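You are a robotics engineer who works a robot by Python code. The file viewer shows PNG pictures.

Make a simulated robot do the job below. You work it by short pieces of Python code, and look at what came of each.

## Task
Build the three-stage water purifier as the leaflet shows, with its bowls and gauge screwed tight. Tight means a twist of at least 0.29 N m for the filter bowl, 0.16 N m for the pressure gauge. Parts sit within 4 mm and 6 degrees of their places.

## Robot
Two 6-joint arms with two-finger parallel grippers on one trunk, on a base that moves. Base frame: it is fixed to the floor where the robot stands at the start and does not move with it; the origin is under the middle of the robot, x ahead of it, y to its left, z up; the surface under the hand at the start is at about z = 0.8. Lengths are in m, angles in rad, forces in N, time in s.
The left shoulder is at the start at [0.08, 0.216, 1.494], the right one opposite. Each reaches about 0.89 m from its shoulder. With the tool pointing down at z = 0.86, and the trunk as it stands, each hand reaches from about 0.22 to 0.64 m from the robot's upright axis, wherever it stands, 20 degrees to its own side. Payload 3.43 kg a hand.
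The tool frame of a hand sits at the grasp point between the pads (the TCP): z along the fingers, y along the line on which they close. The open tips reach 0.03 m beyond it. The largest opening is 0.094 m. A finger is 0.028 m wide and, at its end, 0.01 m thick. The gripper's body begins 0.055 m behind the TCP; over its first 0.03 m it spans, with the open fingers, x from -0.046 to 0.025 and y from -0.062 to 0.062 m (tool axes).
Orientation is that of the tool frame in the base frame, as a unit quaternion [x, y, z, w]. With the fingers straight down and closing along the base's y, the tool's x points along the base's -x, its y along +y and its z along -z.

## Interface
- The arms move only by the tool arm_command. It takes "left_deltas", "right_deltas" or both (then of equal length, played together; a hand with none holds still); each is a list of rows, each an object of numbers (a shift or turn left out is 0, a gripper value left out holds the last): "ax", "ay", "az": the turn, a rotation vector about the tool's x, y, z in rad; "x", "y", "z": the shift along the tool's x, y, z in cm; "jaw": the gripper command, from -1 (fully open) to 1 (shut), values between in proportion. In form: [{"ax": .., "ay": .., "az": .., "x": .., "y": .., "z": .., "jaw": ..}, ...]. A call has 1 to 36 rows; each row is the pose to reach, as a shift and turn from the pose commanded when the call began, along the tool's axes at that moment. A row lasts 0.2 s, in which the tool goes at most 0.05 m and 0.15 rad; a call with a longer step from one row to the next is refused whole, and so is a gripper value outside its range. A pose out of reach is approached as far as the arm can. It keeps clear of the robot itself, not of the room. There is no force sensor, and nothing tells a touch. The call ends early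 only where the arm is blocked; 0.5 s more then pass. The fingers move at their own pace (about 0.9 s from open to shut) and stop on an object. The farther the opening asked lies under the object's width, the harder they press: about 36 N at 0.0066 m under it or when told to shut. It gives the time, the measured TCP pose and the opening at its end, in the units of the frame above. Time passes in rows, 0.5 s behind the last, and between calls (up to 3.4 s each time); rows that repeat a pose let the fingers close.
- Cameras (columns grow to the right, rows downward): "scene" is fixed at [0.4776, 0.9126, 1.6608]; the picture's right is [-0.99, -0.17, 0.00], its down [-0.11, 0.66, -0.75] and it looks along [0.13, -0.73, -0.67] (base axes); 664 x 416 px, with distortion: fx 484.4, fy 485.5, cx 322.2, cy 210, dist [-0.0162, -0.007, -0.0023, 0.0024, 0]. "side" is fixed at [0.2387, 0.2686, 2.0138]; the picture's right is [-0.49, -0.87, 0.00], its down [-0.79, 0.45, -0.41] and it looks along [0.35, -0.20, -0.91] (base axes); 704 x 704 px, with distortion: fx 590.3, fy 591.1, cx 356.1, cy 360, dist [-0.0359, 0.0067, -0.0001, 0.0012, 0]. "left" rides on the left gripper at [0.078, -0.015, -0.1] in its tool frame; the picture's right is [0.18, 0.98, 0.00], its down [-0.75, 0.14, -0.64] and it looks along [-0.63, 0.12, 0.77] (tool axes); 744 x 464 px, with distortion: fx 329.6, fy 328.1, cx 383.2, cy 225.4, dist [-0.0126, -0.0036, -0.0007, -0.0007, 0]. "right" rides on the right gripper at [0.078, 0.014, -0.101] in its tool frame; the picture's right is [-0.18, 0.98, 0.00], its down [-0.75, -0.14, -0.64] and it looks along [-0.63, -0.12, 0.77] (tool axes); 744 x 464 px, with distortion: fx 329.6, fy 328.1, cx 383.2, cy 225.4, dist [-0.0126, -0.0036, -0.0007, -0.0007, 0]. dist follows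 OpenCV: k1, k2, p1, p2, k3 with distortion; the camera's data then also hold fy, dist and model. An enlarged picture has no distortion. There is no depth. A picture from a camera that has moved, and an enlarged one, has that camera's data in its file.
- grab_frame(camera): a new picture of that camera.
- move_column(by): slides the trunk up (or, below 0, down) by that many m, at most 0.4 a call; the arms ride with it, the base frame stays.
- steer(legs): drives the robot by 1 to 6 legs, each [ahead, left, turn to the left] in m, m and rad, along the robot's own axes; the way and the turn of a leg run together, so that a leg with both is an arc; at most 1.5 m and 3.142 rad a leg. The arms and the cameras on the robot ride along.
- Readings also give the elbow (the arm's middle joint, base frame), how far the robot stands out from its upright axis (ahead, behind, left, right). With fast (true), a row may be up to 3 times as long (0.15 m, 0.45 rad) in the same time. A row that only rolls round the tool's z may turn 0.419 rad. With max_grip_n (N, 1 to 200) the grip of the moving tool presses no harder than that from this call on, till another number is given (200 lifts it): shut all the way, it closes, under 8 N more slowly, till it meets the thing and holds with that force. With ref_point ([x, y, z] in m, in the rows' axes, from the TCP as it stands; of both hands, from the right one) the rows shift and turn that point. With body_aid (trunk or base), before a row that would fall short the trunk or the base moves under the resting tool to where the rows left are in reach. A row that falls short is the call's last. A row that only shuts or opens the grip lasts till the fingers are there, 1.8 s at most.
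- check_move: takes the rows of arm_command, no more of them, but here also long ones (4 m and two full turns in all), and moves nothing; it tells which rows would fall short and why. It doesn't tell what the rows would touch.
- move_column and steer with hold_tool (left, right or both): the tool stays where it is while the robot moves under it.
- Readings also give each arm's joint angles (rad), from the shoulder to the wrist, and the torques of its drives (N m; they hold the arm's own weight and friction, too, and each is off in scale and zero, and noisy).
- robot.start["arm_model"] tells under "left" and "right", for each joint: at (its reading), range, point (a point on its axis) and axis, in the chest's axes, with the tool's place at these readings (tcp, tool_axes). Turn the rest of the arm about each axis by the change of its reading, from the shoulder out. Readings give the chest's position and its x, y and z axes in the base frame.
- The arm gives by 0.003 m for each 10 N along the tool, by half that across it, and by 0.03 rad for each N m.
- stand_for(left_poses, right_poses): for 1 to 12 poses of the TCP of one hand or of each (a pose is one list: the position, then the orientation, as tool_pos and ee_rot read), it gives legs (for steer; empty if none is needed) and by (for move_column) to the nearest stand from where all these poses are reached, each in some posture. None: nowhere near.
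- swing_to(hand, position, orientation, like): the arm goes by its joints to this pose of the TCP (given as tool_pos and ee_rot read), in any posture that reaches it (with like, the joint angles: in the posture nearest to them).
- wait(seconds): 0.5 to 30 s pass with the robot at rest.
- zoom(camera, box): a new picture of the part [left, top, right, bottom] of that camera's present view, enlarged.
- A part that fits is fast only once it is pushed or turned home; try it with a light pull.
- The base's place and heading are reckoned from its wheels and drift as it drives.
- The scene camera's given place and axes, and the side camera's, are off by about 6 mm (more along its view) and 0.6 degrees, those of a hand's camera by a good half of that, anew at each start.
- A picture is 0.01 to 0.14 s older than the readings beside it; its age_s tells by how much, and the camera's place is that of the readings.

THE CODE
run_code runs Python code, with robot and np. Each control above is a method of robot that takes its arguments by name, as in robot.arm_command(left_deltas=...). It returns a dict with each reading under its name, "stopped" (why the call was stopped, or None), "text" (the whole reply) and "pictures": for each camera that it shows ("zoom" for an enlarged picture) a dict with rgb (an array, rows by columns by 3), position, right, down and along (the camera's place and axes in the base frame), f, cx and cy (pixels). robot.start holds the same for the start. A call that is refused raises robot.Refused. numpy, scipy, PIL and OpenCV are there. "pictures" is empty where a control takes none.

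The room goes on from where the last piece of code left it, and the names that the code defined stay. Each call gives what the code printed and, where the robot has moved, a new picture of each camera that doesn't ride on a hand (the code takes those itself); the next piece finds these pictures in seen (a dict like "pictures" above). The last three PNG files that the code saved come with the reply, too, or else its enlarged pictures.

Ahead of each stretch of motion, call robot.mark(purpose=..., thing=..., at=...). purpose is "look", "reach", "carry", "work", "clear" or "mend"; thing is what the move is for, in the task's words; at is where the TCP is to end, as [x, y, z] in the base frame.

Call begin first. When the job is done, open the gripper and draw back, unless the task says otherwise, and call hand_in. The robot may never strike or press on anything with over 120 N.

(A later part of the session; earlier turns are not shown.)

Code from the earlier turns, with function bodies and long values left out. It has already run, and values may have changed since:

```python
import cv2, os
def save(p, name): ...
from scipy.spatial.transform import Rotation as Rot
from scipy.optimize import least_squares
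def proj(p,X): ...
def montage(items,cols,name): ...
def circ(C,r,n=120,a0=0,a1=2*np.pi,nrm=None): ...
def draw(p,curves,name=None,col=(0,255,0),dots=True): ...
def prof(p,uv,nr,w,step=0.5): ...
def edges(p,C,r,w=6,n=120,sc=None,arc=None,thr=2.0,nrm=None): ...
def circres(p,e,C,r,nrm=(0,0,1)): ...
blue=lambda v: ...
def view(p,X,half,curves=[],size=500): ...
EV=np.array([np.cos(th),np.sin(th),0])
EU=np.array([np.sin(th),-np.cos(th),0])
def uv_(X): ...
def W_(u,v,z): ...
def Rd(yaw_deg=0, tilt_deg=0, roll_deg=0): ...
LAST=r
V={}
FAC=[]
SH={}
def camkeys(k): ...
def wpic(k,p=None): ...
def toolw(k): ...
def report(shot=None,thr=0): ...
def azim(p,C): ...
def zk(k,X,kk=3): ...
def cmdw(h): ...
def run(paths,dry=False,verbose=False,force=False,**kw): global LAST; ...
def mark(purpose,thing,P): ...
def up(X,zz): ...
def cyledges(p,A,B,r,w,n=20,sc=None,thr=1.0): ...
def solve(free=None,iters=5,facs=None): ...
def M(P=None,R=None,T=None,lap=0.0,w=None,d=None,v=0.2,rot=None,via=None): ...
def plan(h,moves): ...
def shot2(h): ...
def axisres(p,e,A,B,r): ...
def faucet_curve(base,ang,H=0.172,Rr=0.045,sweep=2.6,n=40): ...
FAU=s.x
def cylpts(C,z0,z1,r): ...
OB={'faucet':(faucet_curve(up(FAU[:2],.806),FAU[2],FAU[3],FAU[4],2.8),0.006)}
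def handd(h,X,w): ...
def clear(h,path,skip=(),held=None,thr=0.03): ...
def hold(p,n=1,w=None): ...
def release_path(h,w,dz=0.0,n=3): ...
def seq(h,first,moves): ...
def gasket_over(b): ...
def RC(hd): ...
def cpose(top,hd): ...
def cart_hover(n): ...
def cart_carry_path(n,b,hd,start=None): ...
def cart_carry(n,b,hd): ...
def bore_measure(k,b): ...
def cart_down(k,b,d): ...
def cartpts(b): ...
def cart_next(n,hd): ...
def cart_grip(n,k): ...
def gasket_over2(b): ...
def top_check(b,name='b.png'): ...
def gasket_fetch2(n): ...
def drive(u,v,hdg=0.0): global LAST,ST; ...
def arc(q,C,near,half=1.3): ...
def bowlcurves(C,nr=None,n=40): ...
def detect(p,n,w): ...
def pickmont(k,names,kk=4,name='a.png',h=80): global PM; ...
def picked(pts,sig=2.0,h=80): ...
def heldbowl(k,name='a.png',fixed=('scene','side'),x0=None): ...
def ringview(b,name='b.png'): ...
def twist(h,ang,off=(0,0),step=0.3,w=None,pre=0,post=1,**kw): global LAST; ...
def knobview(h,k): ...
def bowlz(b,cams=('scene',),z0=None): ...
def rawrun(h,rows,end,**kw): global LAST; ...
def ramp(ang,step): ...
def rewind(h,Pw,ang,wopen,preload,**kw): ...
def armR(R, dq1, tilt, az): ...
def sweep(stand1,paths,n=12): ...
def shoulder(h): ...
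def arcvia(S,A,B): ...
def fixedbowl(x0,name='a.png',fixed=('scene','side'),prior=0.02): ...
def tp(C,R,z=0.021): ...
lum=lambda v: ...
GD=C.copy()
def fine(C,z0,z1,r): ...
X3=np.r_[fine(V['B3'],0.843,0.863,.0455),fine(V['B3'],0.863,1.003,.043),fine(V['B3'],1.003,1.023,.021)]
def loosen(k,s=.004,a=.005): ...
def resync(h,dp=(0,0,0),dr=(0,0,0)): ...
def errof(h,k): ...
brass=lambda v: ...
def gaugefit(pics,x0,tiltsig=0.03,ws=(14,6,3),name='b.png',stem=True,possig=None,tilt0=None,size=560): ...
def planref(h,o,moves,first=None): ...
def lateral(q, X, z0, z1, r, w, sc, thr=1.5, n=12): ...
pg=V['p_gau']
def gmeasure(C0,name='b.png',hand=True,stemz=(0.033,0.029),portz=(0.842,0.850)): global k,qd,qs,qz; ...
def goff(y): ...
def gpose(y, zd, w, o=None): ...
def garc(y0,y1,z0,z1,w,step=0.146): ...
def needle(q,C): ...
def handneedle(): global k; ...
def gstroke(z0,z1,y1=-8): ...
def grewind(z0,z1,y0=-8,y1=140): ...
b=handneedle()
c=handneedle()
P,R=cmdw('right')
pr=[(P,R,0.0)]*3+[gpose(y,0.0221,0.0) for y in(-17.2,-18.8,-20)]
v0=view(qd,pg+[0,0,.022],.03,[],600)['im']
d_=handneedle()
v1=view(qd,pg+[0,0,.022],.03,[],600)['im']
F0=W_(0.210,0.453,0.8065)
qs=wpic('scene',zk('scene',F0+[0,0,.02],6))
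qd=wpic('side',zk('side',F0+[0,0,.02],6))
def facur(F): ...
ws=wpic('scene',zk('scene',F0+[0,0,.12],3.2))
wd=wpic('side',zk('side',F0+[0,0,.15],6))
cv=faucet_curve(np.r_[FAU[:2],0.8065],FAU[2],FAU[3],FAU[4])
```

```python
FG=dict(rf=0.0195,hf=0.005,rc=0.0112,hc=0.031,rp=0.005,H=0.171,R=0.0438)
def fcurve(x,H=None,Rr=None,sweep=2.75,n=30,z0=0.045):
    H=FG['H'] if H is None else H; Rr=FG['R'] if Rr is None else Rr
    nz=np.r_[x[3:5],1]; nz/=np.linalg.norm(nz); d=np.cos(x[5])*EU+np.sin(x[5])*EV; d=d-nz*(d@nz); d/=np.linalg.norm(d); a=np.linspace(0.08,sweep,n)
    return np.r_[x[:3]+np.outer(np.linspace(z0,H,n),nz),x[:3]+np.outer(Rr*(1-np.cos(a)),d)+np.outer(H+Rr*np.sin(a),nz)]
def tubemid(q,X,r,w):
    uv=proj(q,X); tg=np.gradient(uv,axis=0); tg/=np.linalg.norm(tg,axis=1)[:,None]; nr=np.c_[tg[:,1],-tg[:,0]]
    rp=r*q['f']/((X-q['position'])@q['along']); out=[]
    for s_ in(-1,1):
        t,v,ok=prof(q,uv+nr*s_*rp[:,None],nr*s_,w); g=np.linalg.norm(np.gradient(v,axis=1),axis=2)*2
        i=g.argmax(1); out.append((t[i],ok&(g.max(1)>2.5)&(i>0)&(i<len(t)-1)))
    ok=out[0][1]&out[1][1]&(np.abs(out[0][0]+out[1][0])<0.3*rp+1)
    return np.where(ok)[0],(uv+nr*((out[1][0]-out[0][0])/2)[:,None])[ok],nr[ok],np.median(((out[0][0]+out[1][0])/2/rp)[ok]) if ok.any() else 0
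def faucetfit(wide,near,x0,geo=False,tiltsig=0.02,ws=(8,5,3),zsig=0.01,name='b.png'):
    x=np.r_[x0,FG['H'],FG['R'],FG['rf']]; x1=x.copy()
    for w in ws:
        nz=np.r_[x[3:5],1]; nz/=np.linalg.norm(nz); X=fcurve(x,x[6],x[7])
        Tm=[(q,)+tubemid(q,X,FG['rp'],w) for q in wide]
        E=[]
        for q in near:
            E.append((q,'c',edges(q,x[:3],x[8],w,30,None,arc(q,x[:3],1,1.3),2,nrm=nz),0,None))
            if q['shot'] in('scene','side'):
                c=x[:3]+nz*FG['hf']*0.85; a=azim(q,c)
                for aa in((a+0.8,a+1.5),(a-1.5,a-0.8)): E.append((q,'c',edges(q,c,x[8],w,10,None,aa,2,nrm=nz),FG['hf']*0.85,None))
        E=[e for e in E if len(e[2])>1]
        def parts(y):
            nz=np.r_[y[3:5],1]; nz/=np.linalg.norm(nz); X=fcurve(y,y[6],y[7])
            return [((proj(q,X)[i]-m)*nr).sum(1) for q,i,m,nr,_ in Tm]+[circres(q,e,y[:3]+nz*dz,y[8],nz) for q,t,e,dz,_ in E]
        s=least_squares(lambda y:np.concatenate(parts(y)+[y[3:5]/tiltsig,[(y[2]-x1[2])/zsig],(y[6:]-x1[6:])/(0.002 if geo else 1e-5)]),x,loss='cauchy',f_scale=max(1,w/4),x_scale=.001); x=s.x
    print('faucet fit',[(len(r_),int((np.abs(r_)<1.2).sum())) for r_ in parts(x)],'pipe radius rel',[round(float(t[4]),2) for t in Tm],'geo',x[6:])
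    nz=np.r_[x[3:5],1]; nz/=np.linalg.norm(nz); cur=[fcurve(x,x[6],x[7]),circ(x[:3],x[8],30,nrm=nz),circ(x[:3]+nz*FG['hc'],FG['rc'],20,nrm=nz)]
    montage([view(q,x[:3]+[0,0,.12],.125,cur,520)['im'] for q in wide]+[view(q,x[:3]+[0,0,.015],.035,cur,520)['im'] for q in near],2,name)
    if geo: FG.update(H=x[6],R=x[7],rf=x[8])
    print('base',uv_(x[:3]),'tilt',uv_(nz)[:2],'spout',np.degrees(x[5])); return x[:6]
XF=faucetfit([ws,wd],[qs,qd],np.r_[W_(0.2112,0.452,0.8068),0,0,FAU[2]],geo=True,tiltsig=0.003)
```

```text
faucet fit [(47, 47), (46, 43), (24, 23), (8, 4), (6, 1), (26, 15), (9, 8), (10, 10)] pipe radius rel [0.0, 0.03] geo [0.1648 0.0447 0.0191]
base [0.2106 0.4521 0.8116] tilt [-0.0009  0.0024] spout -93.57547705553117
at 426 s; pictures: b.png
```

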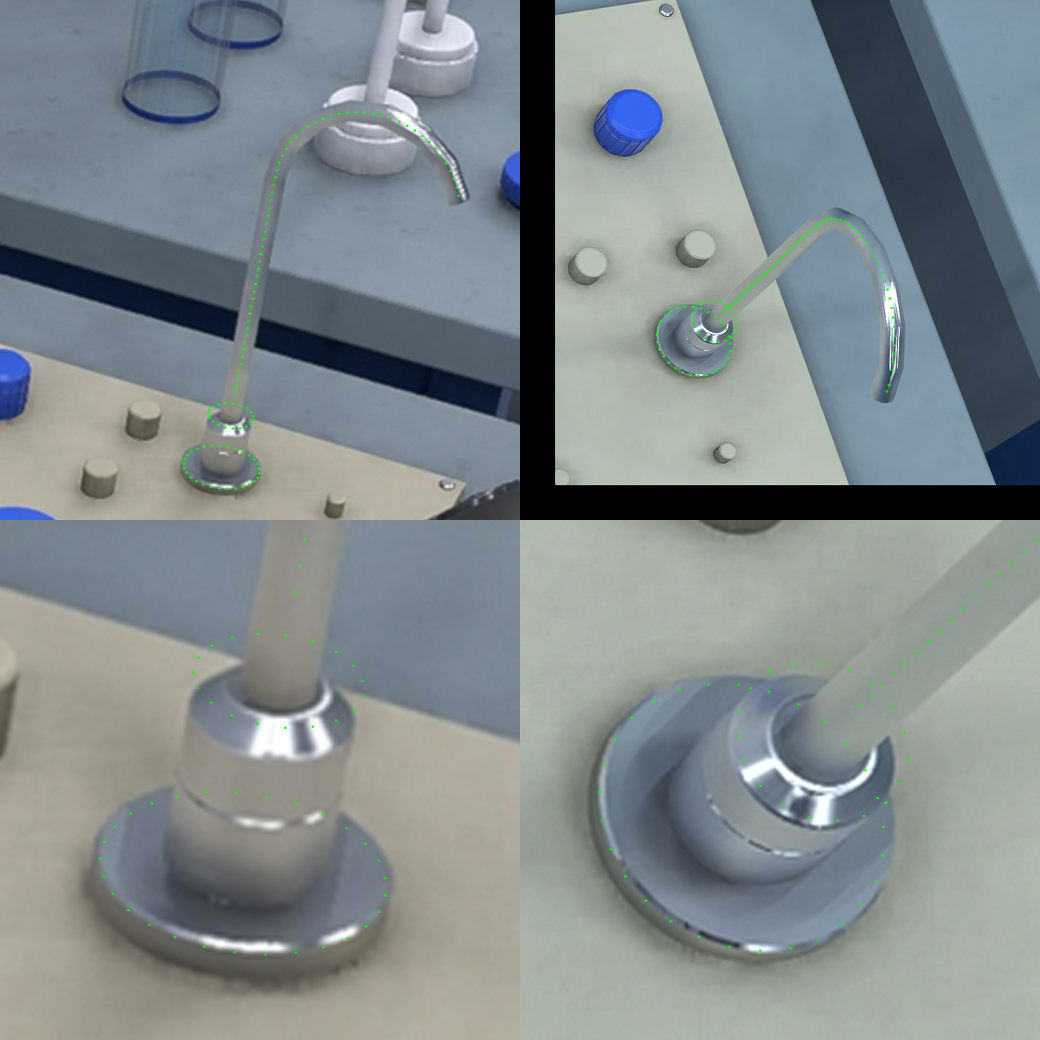

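```python
FB=W_(0.2108,0.4520,0.8065); FG.update(H=0.170,rf=0.0197); XF=np.r_[FB,0,0,np.radians(-93.6)]
print([uv_(V[b]).round(4) for b in('B1','B2','B3')])
OB['faucet']=(fcurve(XF,sweep=3.0,n=40,z0=0.035),0.0055)
OB['fbase']=(np.r_[cylpts(FB,0.8065,0.8116,0.02)[0],circ(up(FB,0.8116),0.015,20),cylpts(FB,0.8116,0.838,0.011)[0]],0.0)
OB['pegs']=(np.concatenate([cylpts(X_,0.8065,z_,0.008)[0] for X_,z_ in((GD,0.822),(V['peg2'],0.816),(W_(0.118,0.5,0),0.82),(W_(0.165,0.5,0),0.82),(W_(0.21,0.5,0),0.82),(V['peg1'],0.825))]),0.0)
OB['cap']=cylpts(V['cap'],0.8065,0.834,0.016)
TF=45; Rf=Rd(-53.6,TF); Fc=up(FB,0.8312); OF=np.array([0,0,0.022])
PreF=tp(Fc,Rf,0.022+0.04); P,R=cmdw('right')
back=-R[:,2]*0.03+np.array([0,0,0.015])+W_(0.004,0,0)
pr=seq('right',release_path('right',0.052,0.0,1),[M(d=back,T=0.8),M(PreF,via=[P+back+W_(0.06,-0.01,0.03),PreF+W_(-0.06,-0.035,0.04)],lap=0.4,v=0.2),M(R=Rf,lap=1.6,T=1.6)])
pr=hold(pr,1)
run({'right':pr},dry=True,verbose=True); clear('right',pr,thr=0.05); clear('right',seq('right',pr,[M(tp(Fc,Rf,0.022),T=1.0)])[-3:],thr=0.03,skip=('M3','gauge','manifold','ports'));
for i,(p,r_,w) in enumerate(pr[:8]): d=handd('right',(X3-p)@r_,w); print(i+1,round(min(v.min() for v in d.values())*1000),end='; ')
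d=handd('right',(OB['faucet'][0]-tp(Fc,Rf,0.022))@Rf,0.045); print({a:round(b_.min()*1000-5.5) for a,b_ in d.items()})
```

```text
[array([-0.3981,  0.4238,  0.8527]), array([-0.288 ,  0.4233,  0.8528]), array([-0.1779,  0.4228,  0.8528])]
1 [-0.0928  0.3713  0.8804] 0.052 [-0.75  0.44  0.    1.19 -0.69 -1.55  1.45] elb [0.151 0.114 1.057]
2 [-0.0932  0.3686  0.8862] 0.052 [-0.76  0.44  0.    1.21 -0.69 -1.56  1.44] elb [0.151 0.112 1.056]
3 [-0.0941  0.3623  0.8995] 0.052 [-0.77  0.43  0.    1.26 -0.69 -1.61  1.42] elb [0.152 0.109 1.055]
4 [-0.0921  0.3557  0.9141] 0.052 [-0.78  0.42  0.    1.33 -0.69 -1.65  1.39] elb [0.155 0.106 1.052]
5 [-0.0751  0.352   0.9256] 0.052 [-0.77  0.37  0.    1.44 -0.69 -1.7   1.35] elb [0.169 0.101 1.044]
6 [-0.042   0.3547  0.9298] 0.052 [-0.74  0.29  0.    1.57 -0.69 -1.71  1.29] elb [0.195 0.095 1.032]
7 [-0.0059  0.3612  0.9291] 0.052 [-0.69  0.22  0.    1.67 -0.69 -1.71  1.24] elb [0.221 0.088 1.022]
8 [0.0295 0.3699 0.9248] 0.052 [-0.63  0.17  0.    1.72 -0.7  -1.71  1.24] elb [0.239 0.084 1.017]
9 [0.0641 0.38   0.918 ] 0.052 [-0.57  0.14  0.    1.73 -0.72 -1.72  1.28] elb [0.25  0.083 1.015]
10 [0.0978 0.3915 0.909 ] 0.052 [-0.51  0.13  0.    1.71 -0.75 -1.73  1.34] elb [0.257 0.084 1.013]
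11 [0.1304 0.4042 0.8977] 0.052 [-0.44  0.12  0.    1.67 -0.77 -1.72  1.4 ] elb [0.262 0.088 1.013]
12 [0.1586 0.417  0.8849] 0.052 [-0.37  0.13  0.    1.61 -0.78 -1.71  1.47] elb [0.264 0.094 1.014]
13 [0.1731 0.4246 0.8766] 0.052 [-0.33  0.14  0.    1.56 -0.79 -1.7   1.51] elb [0.264 0.099 1.015]
14 [0.1755 0.426  0.875 ] 0.052 [-0.33  0.15  0.    1.55 -0.79 -1.7   1.51] elb [0.263 0.1   1.015]
15 [0.1755 0.426  0.875 ] 0.052 [-0.33  0.15  0.    1.55 -0.79 -1.7   1.51] elb [0.263 0.1   1.015]
right: 15 rows, step 0.037 m 0.119 rad, margin 0.28 j6 row 10, ikerr 0.0000, qend [-0.33  0.15  0.    1.55 -0.79 -1.7   1.51]
CHECK every row is in reach
clear right gauge/tip 4mm@3; gauge/finger 5mm@1; M3/body 6mm@1; manifold/tip 10mm@1; M3/finger 11mm@1; M3/tip 15mm@1; M3/mount 18mm@1; faucet/body 20mm@15; faucet/tip 23mm@14; manifold/finger 24mm@1; pegs/tip 28mm@14; fbase/tip 28mm@14; faucet/finger 31mm@14; ports/tip 37mm@1; tray/tip 37mm@14; pegs/finger 41mm@14; gauge/mount 42mm@1; fbase/finger 44mm@14; manifold/cam 48mm@13
clear right fbase/tip 8mm@3; tray/tip 9mm@3; pegs/tip 12mm@1; faucet/body 16mm@3; fbase/finger 16mm@3; pegs/finger 18mm@3; faucet/tip 20mm@1; faucet/finger 20mm@3; tray/finger 22mm@3; pegs/cam 27mm@3; tray/cam 30mm@3
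1 5; 2 7; 3 11; 4 18; 5 31; 6 56; 7 87; 8 115; {'tip': 17, 'finger': 17, 'mount': 30, 'body': 16, 'cam': 121, 'wrist': 41}
at 426 s; pictures: scene, side
```

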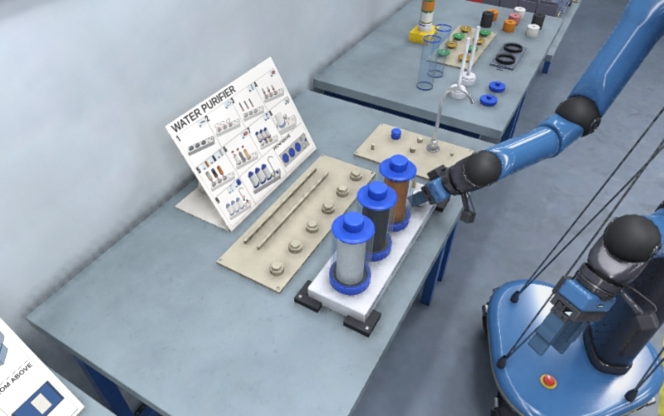

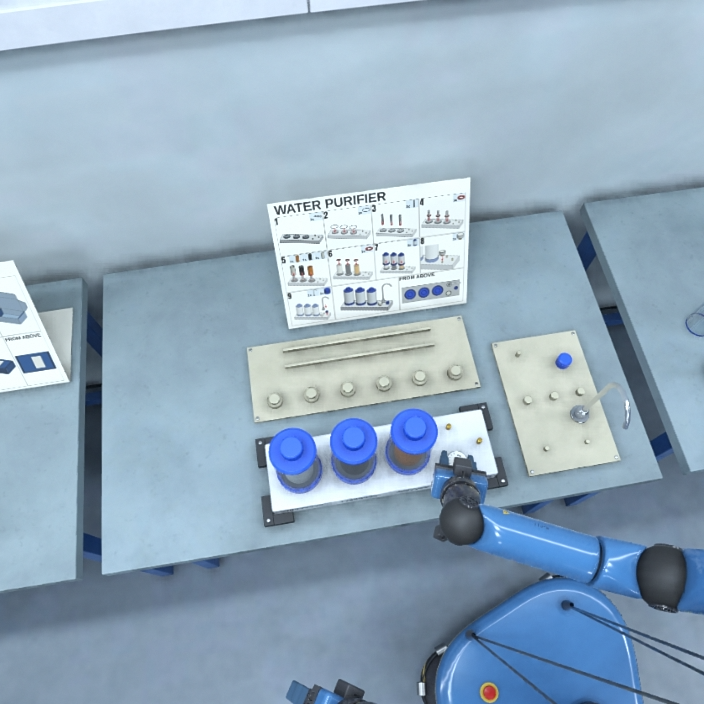

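```python
back=-R[:,2]*0.03+np.array([0,0,0.015])+W_(0.001,0,0)
pr=seq('right',release_path('right',0.053,0.0,1),[M(d=back,T=0.8),M(PreF,via=[P+back+W_(0.06,-0.01,0.03),PreF+W_(-0.06,-0.035,0.04)],lap=0.2,v=0.2),M(R=Rf,lap=1.8,T=1.6)])
pr=hold(pr,1); clear('right',pr,thr=0.025)
mark('reach','faucet',tp(Fc,Rf,0.022))
run({'right':pr})
k=shot2('right'); loosen(k); P,R=toolw(k); print('tool-Pre',uv_(P-PreF)*1000)
q=wpic(k); draw(q,[circ(FB,0.0197,30),circ(FB+[0,0,.031],0.011,20),fcurve(XF),circ(V['cap'],0.012,20)]+[V[n][None] for n in('t2a','t2b','peg1','peg2')],'a.png')
pickmont(k,['t2a','peg1','peg2'],4,'b.png',h=100)
qs=wpic('scene',zk('scene',pg+[0,0,.01],6)); qd=wpic('side',zk('side',pg+[0,0,.01],6))
C,n=gaugefit([qs,qd],np.r_[pg+[0,0,.022],0,0],tiltsig=0.003,name='c.png'); print('dial - port',uv_(C-pg)*1000,'needle',needle(qd,C))
```

```text
clear right gauge/tip 6mm@1; gauge/finger 6mm@1; M3/body 6mm@1; manifold/tip 10mm@1; M3/finger 10mm@1; M3/tip 15mm@1; M3/mount 17mm@1; faucet/body 20mm@16; manifold/finger 24mm@1; faucet/tip 24mm@15
right: 16 rows, step 0.037 m 0.119 rad, margin 0.21 j6 row 11, ikerr 0.0000, qend [-0.33  0.15  0.    1.55 -0.79 -1.7   1.51]
t=429.5 right err mm(uvz) [-3.9  3.   0.9] mrad [-6.5  4.7 -0.9] w 0.0526 tq [-0.09, 11.73, 0.44, 7.18, -0.94, 0.09, 0.0] chest z 1.3671
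tool-Pre [-3.3154  4.7819  2.0523]
gauge fit [('sce', 27, 20), ('sce', 30, 30), ('sid', 38, 31)]
dial - port [ 0.3084  0.1103 21.7817] needle 14.500000000000002
at 429 s; pictures: scene, side, a.png, b.png, c.png
```

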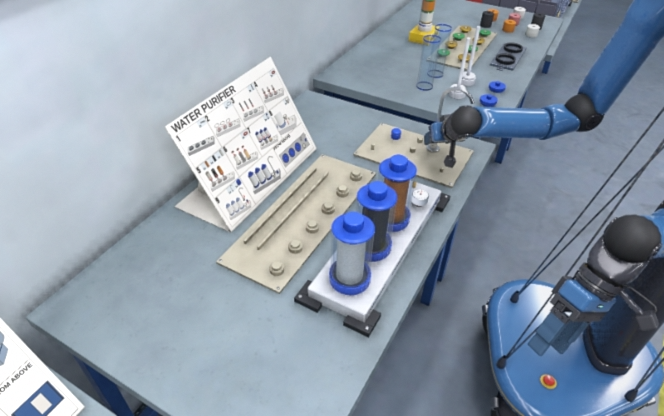

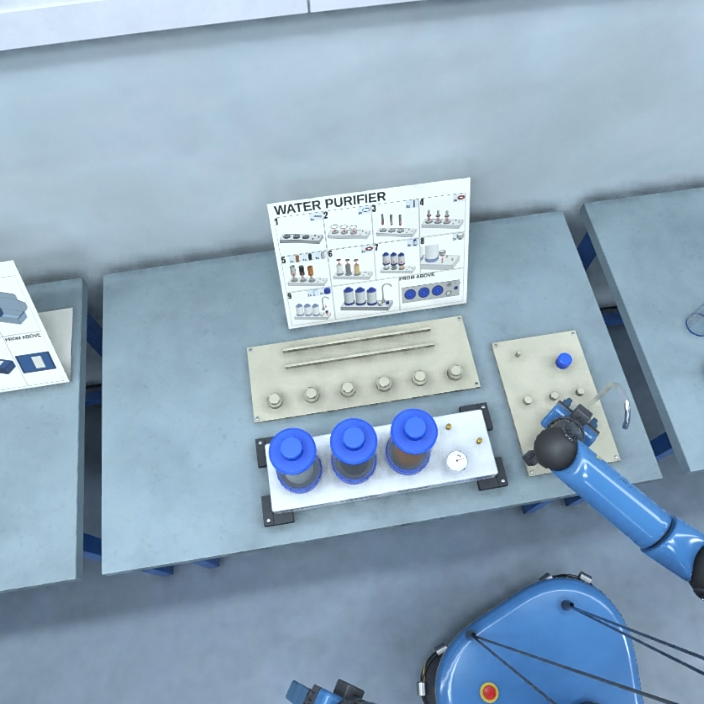

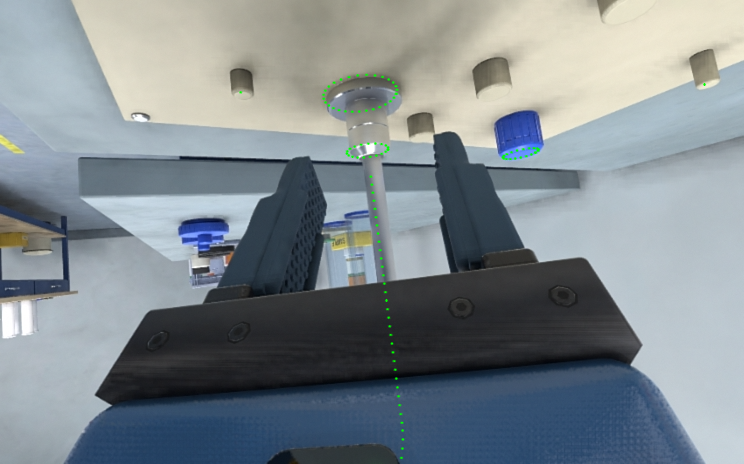

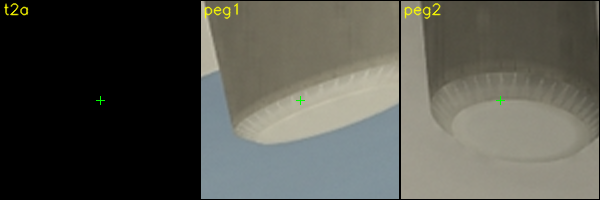

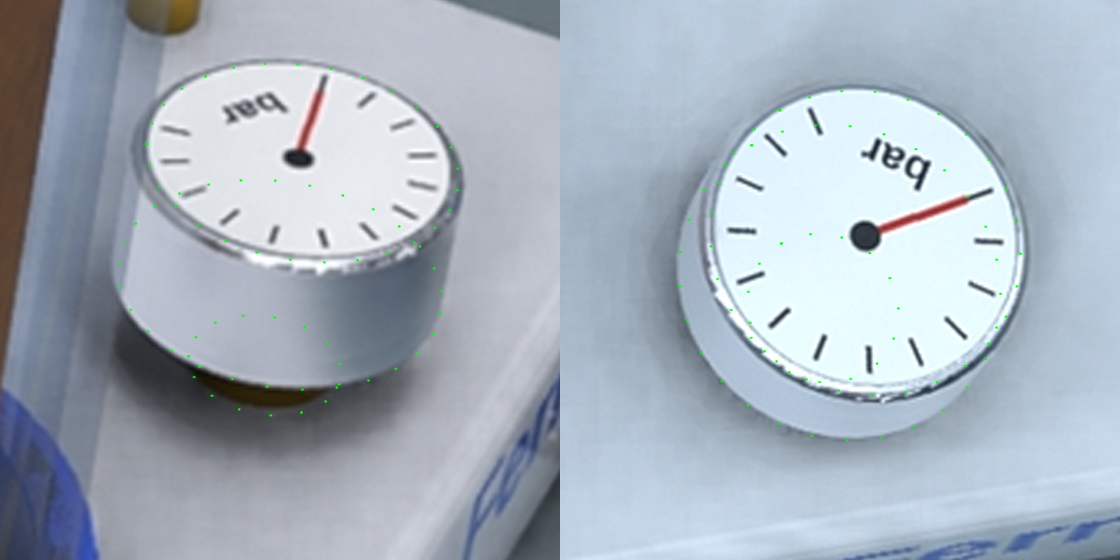

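```python
picked([None,(326,112),(519,128)],sig=4.0,h=100)
qz=wpic(k,zk(k,FB+[0,0,.035],2.2))
def fedges(q,B,nz,w,ztop=0.085):
    return [('c',edges(q,B,FG['rf'],w,30,None,arc(q,B,1,1.3),1.5,nrm=nz),0,FG['rf']),
            ('a',cyledges(q,B+nz*0.001,B+nz*0.004,FG['rf'],w,6,None,2),0,FG['rf']),
            ('a',cyledges(q,B+nz*0.020,B+nz*0.029,FG['rc'],w,10,None,1.5),0,FG['rc']),
            ('a',cyledges(q,B+nz*0.045,B+nz*ztop,FG['rp'],w,20,None,1.5),0,FG['rp'])]
def fres(q,E,B,nz): return [circres(q,e,B+nz*dz,r,nz) if t=='c' else axisres(q,e,B,B+nz*0.05,r) for t,e,dz,r in E if len(e)>1]
def fitshot(k,praw,B,nz=np.array([0,0,1.])):
    n0=len(FAC)
    for w in(10,5,3):
        del FAC[n0:]; q=wpic(k,praw); E=fedges(q,B,nz,w); ks,f=camkeys(k)
        def fn(*a,E=E):
            qq=dict(praw); Pq,Rq=f(*a); qq['position']=Pq; qq['right'],qq['down'],qq['along']=Rq.T
            return np.concatenate(fres(qq,E,B,nz))/2.0
        FAC.append((ks,fn,(k,'faucet'))); solve([k],4)
    q=wpic(k,praw); print([(len(r_),np.median(r_).round(1),np.median(np.abs(r_)).round(1)) for r_ in fres(q,E,B,nz)]); del FAC[n0:]
    return q
qz=fitshot(k,qz,FB); report(k)
draw(qz,[circ(FB,FG['rf'],30),circ(FB+[0,0,.005],FG['rf'],30),circ(FB+[0,0,.031],FG['rc'],20),circ(FB+[0,0,.06],FG['rp'],12)],'a.png')
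P,R=toolw(k); dp,dr=errof('right',k); print('err',uv_(dp)*1000,uv_(dr),'collar in tool',R.T@(Fc-P))
```

```text
[(27, np.float64(-0.3), np.float64(0.4)), (8, np.float64(0.6), np.float64(1.0)), (20, np.float64(-0.8), np.float64(0.8)), (39, np.float64(-0.2), np.float64(0.2))]
sh119/peg1:0.6 sh119/peg2:1.9
err [-2.3676  3.3229  1.2786] [ 0.0015 -0.0111  0.001 ] collar in tool [ 0.0016 -0.0039  0.0629]
at 429 s; pictures: a.png
```

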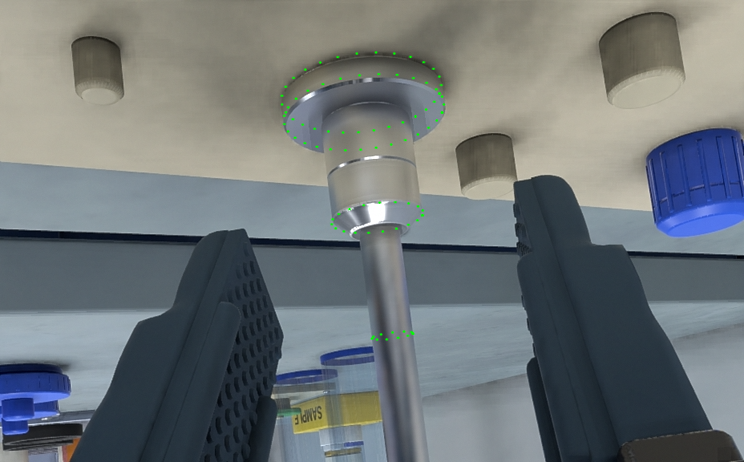

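```python
resync('right',dp,dr*0.8); FG['rc']=0.011
G=tp(Fc,Rf,0.022)
pr=hold(plan('right',[M(G,Rf,T=1.0,w=0.04)]),1)
run({'right':pr})
k=shot2('right'); loosen(k); pickmont(k,['peg1','peg2'],4,'b.png',h=100)
qz=fitshot(k,zk(k,FB+[0,0,.03],2.0),FB)
draw(qz,[circ(FB,FG['rf'],30),circ(FB+[0,0,.005],FG['rf'],30),circ(FB+[0,0,.031],FG['rc'],20),circ(FB+[0,0,.06],FG['rp'],12)],'a.png')
P,R=toolw(k); dp,dr=errof('right',k); print('err',uv_(dp)*1000,uv_(dr),'collar in tool',R.T@(Fc-P))
```

```text
right: 6 rows, step 0.012 m 0.003 rad, margin 0.32 j6 row 1, ikerr 0.0000, qend [-0.26  0.15  0.    1.47 -0.79 -1.59  1.52]
t=430.9 right err mm(uvz) [-0.4 -2.9  0.2] mrad [ 2.5 -3.3 -1.7] w 0.0394 tq [-0.04, 10.32, 0.22, 7.82, -0.84, 0.02, 0.0] chest z 1.3671
[(30, np.float64(0.0), np.float64(0.2)), (7, np.float64(0.1), np.float64(0.6)), (13, np.float64(-0.1), np.float64(0.4)), (24, np.float64(-0.0), np.float64(0.1))]
err [-0.4711 -3.0306  0.0499] [ 0.0026  0.0032 -0.0009] collar in tool [-0.0015  0.0021  0.0236]
at 431 s; pictures: scene, side, b.png, a.png
```

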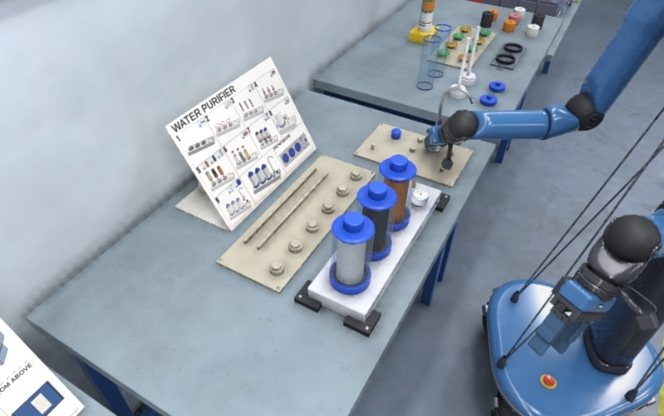

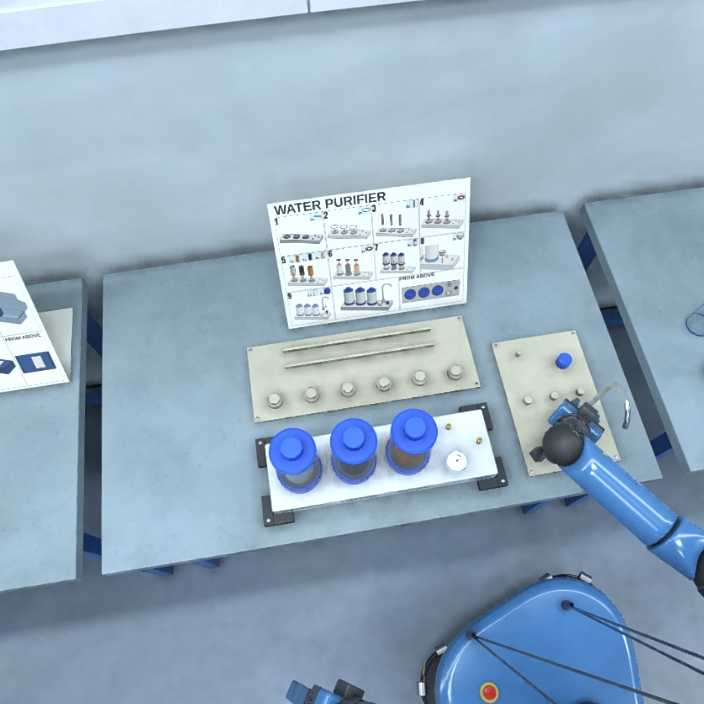

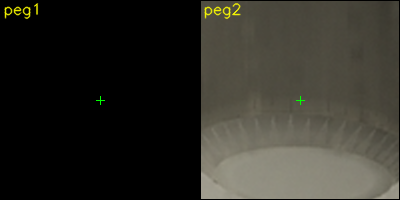

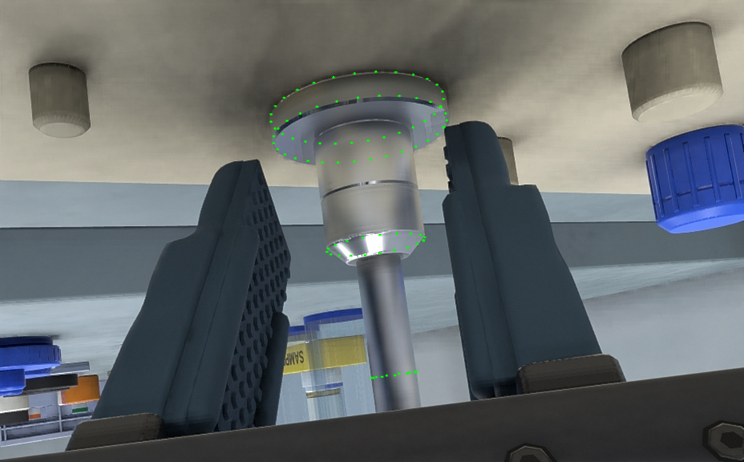

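```python
resync('right',dp*0.85)
P,R=cmdw('right')
mark('carry','faucet',tp(up(V['p_fau'],0.864),Rd(39.7,TF),0.022))
run({'right':[(P*0.4+G*0.6,R,0.04),(G,R,0.04),(G,R,0.0),(G,R,0.0)]},max_grip_n=26)
print(LAST['right_gripper_width'])
if abs(LAST['right_gripper_width']-0.0215)<0.003:
    k=shot2('right'); loosen(k); qz=fitshot(k,zk(k,FB+[0,0,.03],2.0),FB); P,R=toolw(k); dp,dr=errof('right',k); print('err',uv_(dp)*1000,uv_(dr),'collar in tool',R.T@(Fc-P),'up in tool',R[2])
    FIN=R.T@(FB-P); FUP=R[2].copy(); FSP=R.T@W_(np.cos(XF[5]),np.sin(XF[5]),0); qz0=qz
    run({'right':plan('right',[M(d=[0,0,0.034],T=1.2)])})
    k=shot2('right'); P,R=toolw(k); qz=wpic(k,zk(k,P+R@FIN+[0,0,.03],2.0)); B=P+R@FIN; nz=R@FUP
    draw(qz,[circ(B,FG['rf'],30,nrm=nz),circ(B+nz*.031,FG['rc'],20,nrm=nz),circ(B+nz*.06,FG['rp'],12,nrm=nz)],'a.png')
    print([(len(r_),np.median(r_).round(1),np.median(np.abs(r_)).round(1)) for r_ in fres(qz,fedges(qz,B,nz,5),B,nz)])
```

```text
right: 4 rows, step 0.002 m 0.000 rad, margin 0.42 j6 row 1, ikerr 0.0000, qend [-0.26  0.15  0.    1.47 -0.79 -1.59  1.52]
t=433.7 right err mm(uvz) [ 1.1 -1.6  0.8] mrad [ 1.  -3.6 -1.3] w 0.0216 tq [-0.67, 9.64, 0.25, 6.33, -0.38, 0.23, 0.13] chest z 1.3672
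0.0216
[(30, np.float64(-0.1), np.float64(0.2)), (11, np.float64(0.7), np.float64(0.7)), (18, np.float64(-0.4), np.float64(0.4)), (18, np.float64(-0.1), np.float64(0.5))]
err [-0.4921 -0.2183  0.1247] [ 0.0046  0.0023 -0.0023] collar in tool [-0.0003 -0.0002  0.0225] up in tool [-0.7077  0.0051 -0.7065]
right: 6 rows, step 0.010 m 0.000 rad, margin 0.34 j6 row 6, ikerr 0.0000, qend [-0.26  0.15  0.    1.57 -0.79 -1.66  1.45]
t=435.1 right err mm(uvz) [ 1.1  0.3 -0.6] mrad [ 2.9 -4.7 -2.5] w 0.0216 tq [-0.21, 10.67, 0.49, 7.59, -1.19, 0.04, 0.04] chest z 1.3671
[(30, np.float64(0.4), np.float64(0.7)), (12, np.float64(1.4), np.float64(1.4)), (17, np.float64(-0.0), np.float64(0.5)), (20, np.float64(-0.0), np.float64(0.5))]
at 435 s; pictures: scene, side, a.png
```

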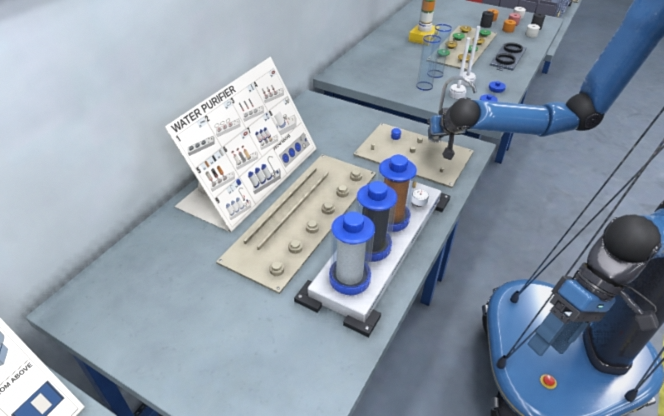

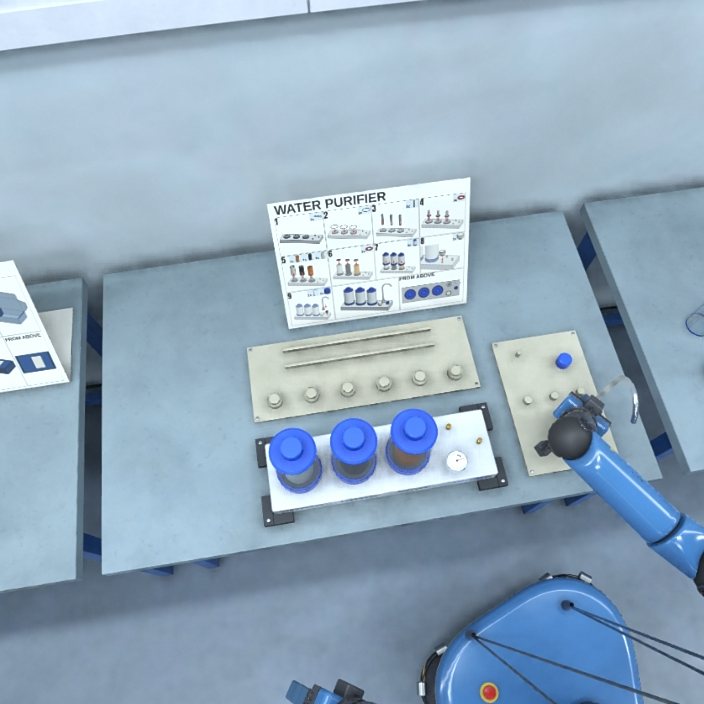

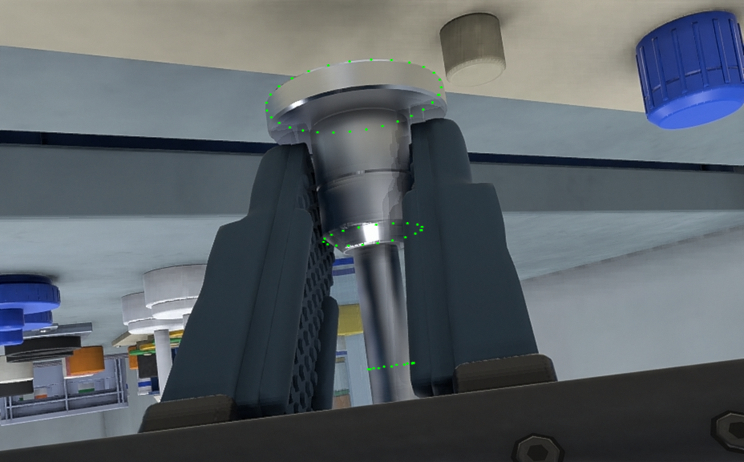

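```python
def align(a1,a2,b1,b2):
    def fr(x,y): x=x/np.linalg.norm(x); y=y-x*(x@y); y/=np.linalg.norm(y); return np.c_[x,y,np.cross(x,y)]
    return fr(b1,b2)@fr(a1,a2).T
SP=np.radians(-0.26)
RF=align(FUP,FSP,np.array([0,0,1.]),W_(np.cos(SP),np.sin(SP),0)); print(Rot.from_matrix(RF@Rd(39.7,45).T).as_rotvec())
OB.pop('faucet'); OB.pop('fbase'); pf=V['p_fau']
P,R=cmdw('right'); A=P+R@FIN; Hf=pf+[0,0,0.009]
pr=planref('right',FIN,[M(Hf,via=[A+W_(-0.03,0,0.065),Hf+W_(0.06,0.005,0.04)],T=3.2),M(R=RF,lap=3.2,T=3.0)])
pr=hold(pr,2)
clear('right',pr,held=(FIN,0.02,0,0.22),thr=0.05)
run({'right':pr})
k=shot2('right'); loosen(k); P,R=toolw(k); B=P+R@FIN; nz=R@FUP; print('by reading',uv_(B-pf)*1000,uv_(nz))
qz=wpic(k,zk(k,B+[0,0,.005],2.2)); draw(qz,[circ(B,FG['rf'],30,nrm=nz),circ(pf,0.005,16),circ(up(pf,0.839),0.005,16)],'a.png')
qs=wpic('scene',zk('scene',B,6)); qd=wpic('side',zk('side',B,6)); ws=wpic('scene',zk('scene',B+[0,0,.12],3.2)); wd=wpic('side',zk('side',B+[0,0,.13],6))
cur=[fcurve(np.r_[B,nz[:2],SP]),circ(B,FG['rf'],30),circ(pf,0.005,16)]
montage([view(q,B+[0,0,.12],.125,cur,520)['im'] for q in(ws,wd)]+[view(q,B+[0,0,.005],.035,cur,520)['im'] for q in(qs,qd)],2,'b.png')
```

```text
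[ 0.0051  0.0009 -0.0016]
clear right ports/held 8mm@16; ports/tip 17mm@16; manifold/held 26mm@16; M3/body 27mm@16; pegs/held 29mm@1; ports/finger 33mm@16; gauge/finger 34mm@16; tray/held 35mm@1; manifold/tip 35mm@16; M3/held 38mm@16; gauge/held 38mm@16; gauge/tip 39mm@16; M3/finger 42mm@16; tray/tip 44mm@1; M3/tip 46mm@16; pegs/tip 46mm@1; gauge/mount 48mm@16; manifold/finger 48mm@16
right: 18 rows, step 0.023 m 0.136 rad, margin 0.35 j6 row 1, ikerr 0.0000, qend [-0.4   0.22  0.    1.55 -0.05 -0.99  0.08]
t=438.8 right err mm(uvz) [0.2 0.2 0.6] mrad [ 3.2 -1.8 -2. ] w 0.0216 tq [-0.13, 12.45, 0.26, 8.98, -0.11, 0.94, 0.11] chest z 1.3671
by reading [ 0.6626  1.0763 10.5189] [ 0.0006 -0.0002  1.    ]
at 439 s; pictures: scene, side, a.png, b.png
```

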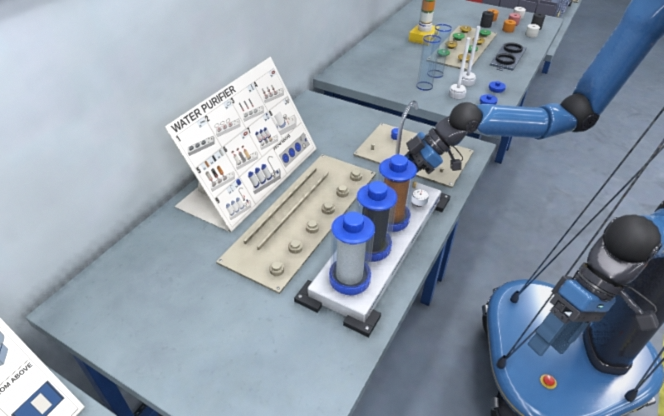

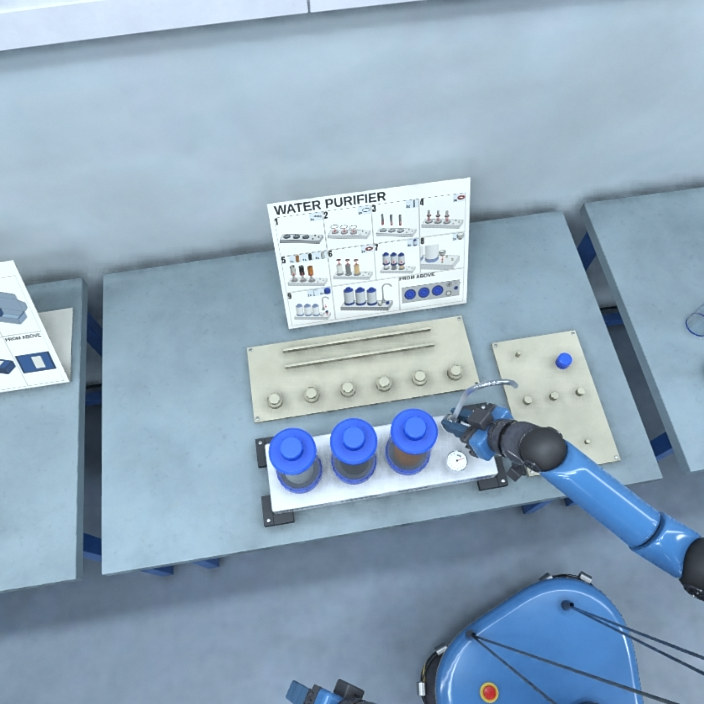

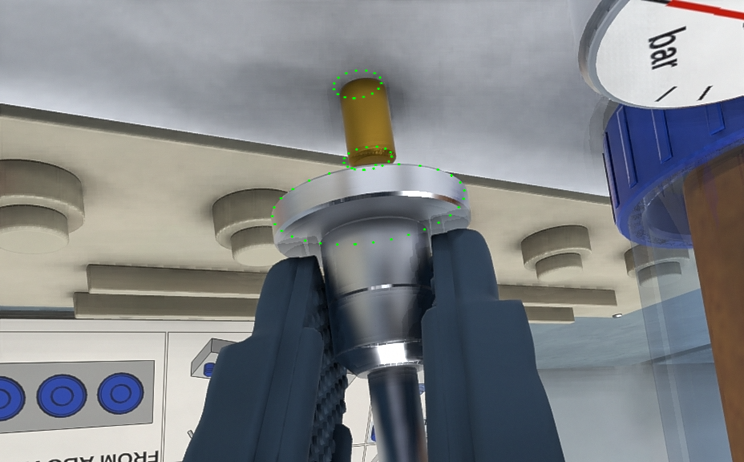

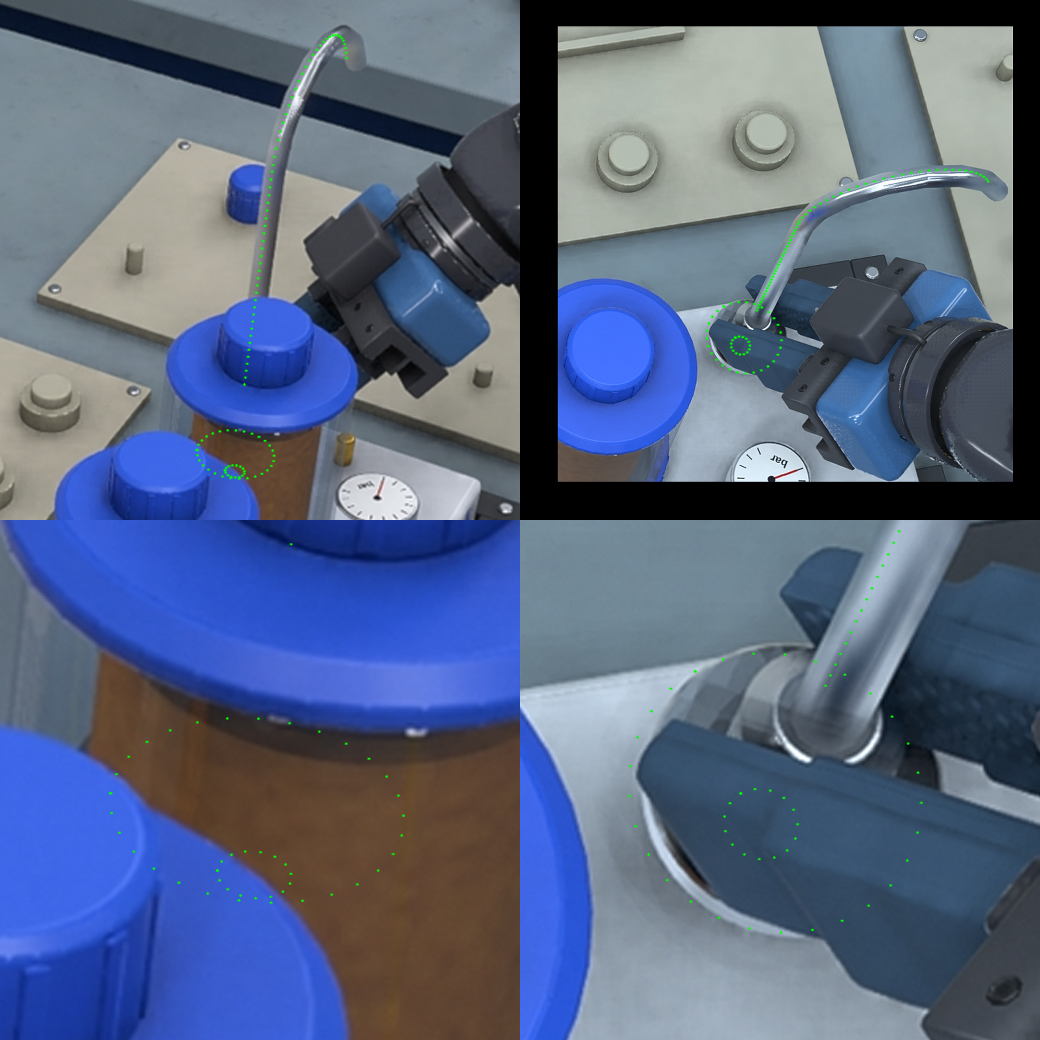

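```python
GDM=pg+W_(0.0001,-0.0001,0.0220)
def addfac(k,praw,name,fun,sig=1.5):
    ks,f=camkeys(k)
    def fn(*a):
        qq=dict(praw); qq.pop('_g',None); Pq,Rq=f(*a); qq['position']=Pq; qq['right'],qq['down'],qq['along']=Rq.T
        return fun(qq)/sig
    FAC.append((ks,fn,(k,name)))
def posefit(k,ports,dial=True,ring=True):
    pz=[(X,zk(k,up(X,0.848),4),zr) for X,zr in ports]; pd_=zk(k,GDM,2) if dial else None; pr_=zk(k,V['B3']+W_(0.03,0,0),1.8) if ring else None; n0=len(FAC); T=V['Tw']; ims=[]
    for w in(20,9,4):
        del FAC[n0:]
        for X,p,zr in pz:
            e=cyledges(wpic(k,p),up(X,zr[0]),up(X,zr[1]),0.005,w,14,brass,1.5); addfac(k,p,'port',lambda q,e=e,X=X:axisres(q,e,up(X,0.84),up(X,0.85),0.005),max(1.5,w/3))
        if dial:
            q=wpic(k,pd_); e=edges(q,GDM,0.0193,w*0.6,60,lum,None,3); addfac(k,pd_,'dial',lambda q,e=e:circres(q,e,GDM,0.0193),max(2,w/3))
        if ring:
            q=wpic(k,pr_); c=V['B3']+[0,0,0.1502+T[5]]; e=edges(q,c,T[4],w*0.6,60,blue,arc(q,c,1,1.2),3)
            if len(e)>1: addfac(k,pr_,'ring',lambda q,e=e,c=c:circres(q,e,c,T[4]),max(3,w/3))
        solve([k],4)
    report(k)
    for X,p,zr in pz: ims.append(draw(wpic(k,p),[circ(X,0.004,16),circ(up(X,0.8392),0.005,16)]))
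    if dial: ims.append(draw(wpic(k,pd_),[circ(GDM,0.0193,40)]))
    if ring: ims.append(draw(wpic(k,pr_),[circ(V['B3']+[0,0,0.1502+T[5]],T[4],60)]))
    ims=[cv2.resize(i,(620,387)) for i in ims]; montage(ims,2,'a.png'); del FAC[n0:]
save(SH[k]['pic'],'c.png')
posefit(k,[(pf,(0.842,0.852))])
P,R=toolw(k); B=P+R@FIN; nz=R@FUP; sp=uv_(R@FSP); print('by hand cam',uv_(B-pf)*1000,uv_(nz),np.degrees(np.arctan2(sp[1],sp[0])))
qz=wpic(k,qz); print([(len(r_),np.median(r_).round(1),np.median(np.abs(r_)).round(1)) for r_ in fres(qz,fedges(qz,B,nz,5,0.06),B,nz)])
XM=faucetfit([ws,wd],[qd],np.r_[B,nz[:2],SP],tiltsig=0.005,zsig=0.001); print('by fixed',uv_(XM[:3]-pf)*1000)
```

```text
sh123/port:0.8 sh123/dial:0.3 sh123/ring:0.2
by hand cam [2.2933 0.4933 9.2394] [0.0053 0.0021 1.    ] -0.7213414117799387
[(29, np.float64(-0.5), np.float64(0.7)), (11, np.float64(1.4), np.float64(1.4)), (13, np.float64(-0.5), np.float64(0.5)), (18, np.float64(1.2), np.float64(1.2))]
faucet fit [(34, 33), (46, 44), (15, 14), (9, 8), (5, 1)] pipe radius rel [0.0, 0.01] geo [0.17   0.0447 0.0197]
base [-0.0792  0.4642  0.8642] tilt [-0.0001 -0.0077] spout -2.4088662032566757
by fixed [3.658  1.8208 9.0318]
at 439 s; pictures: c.png, a.png, b.png
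```

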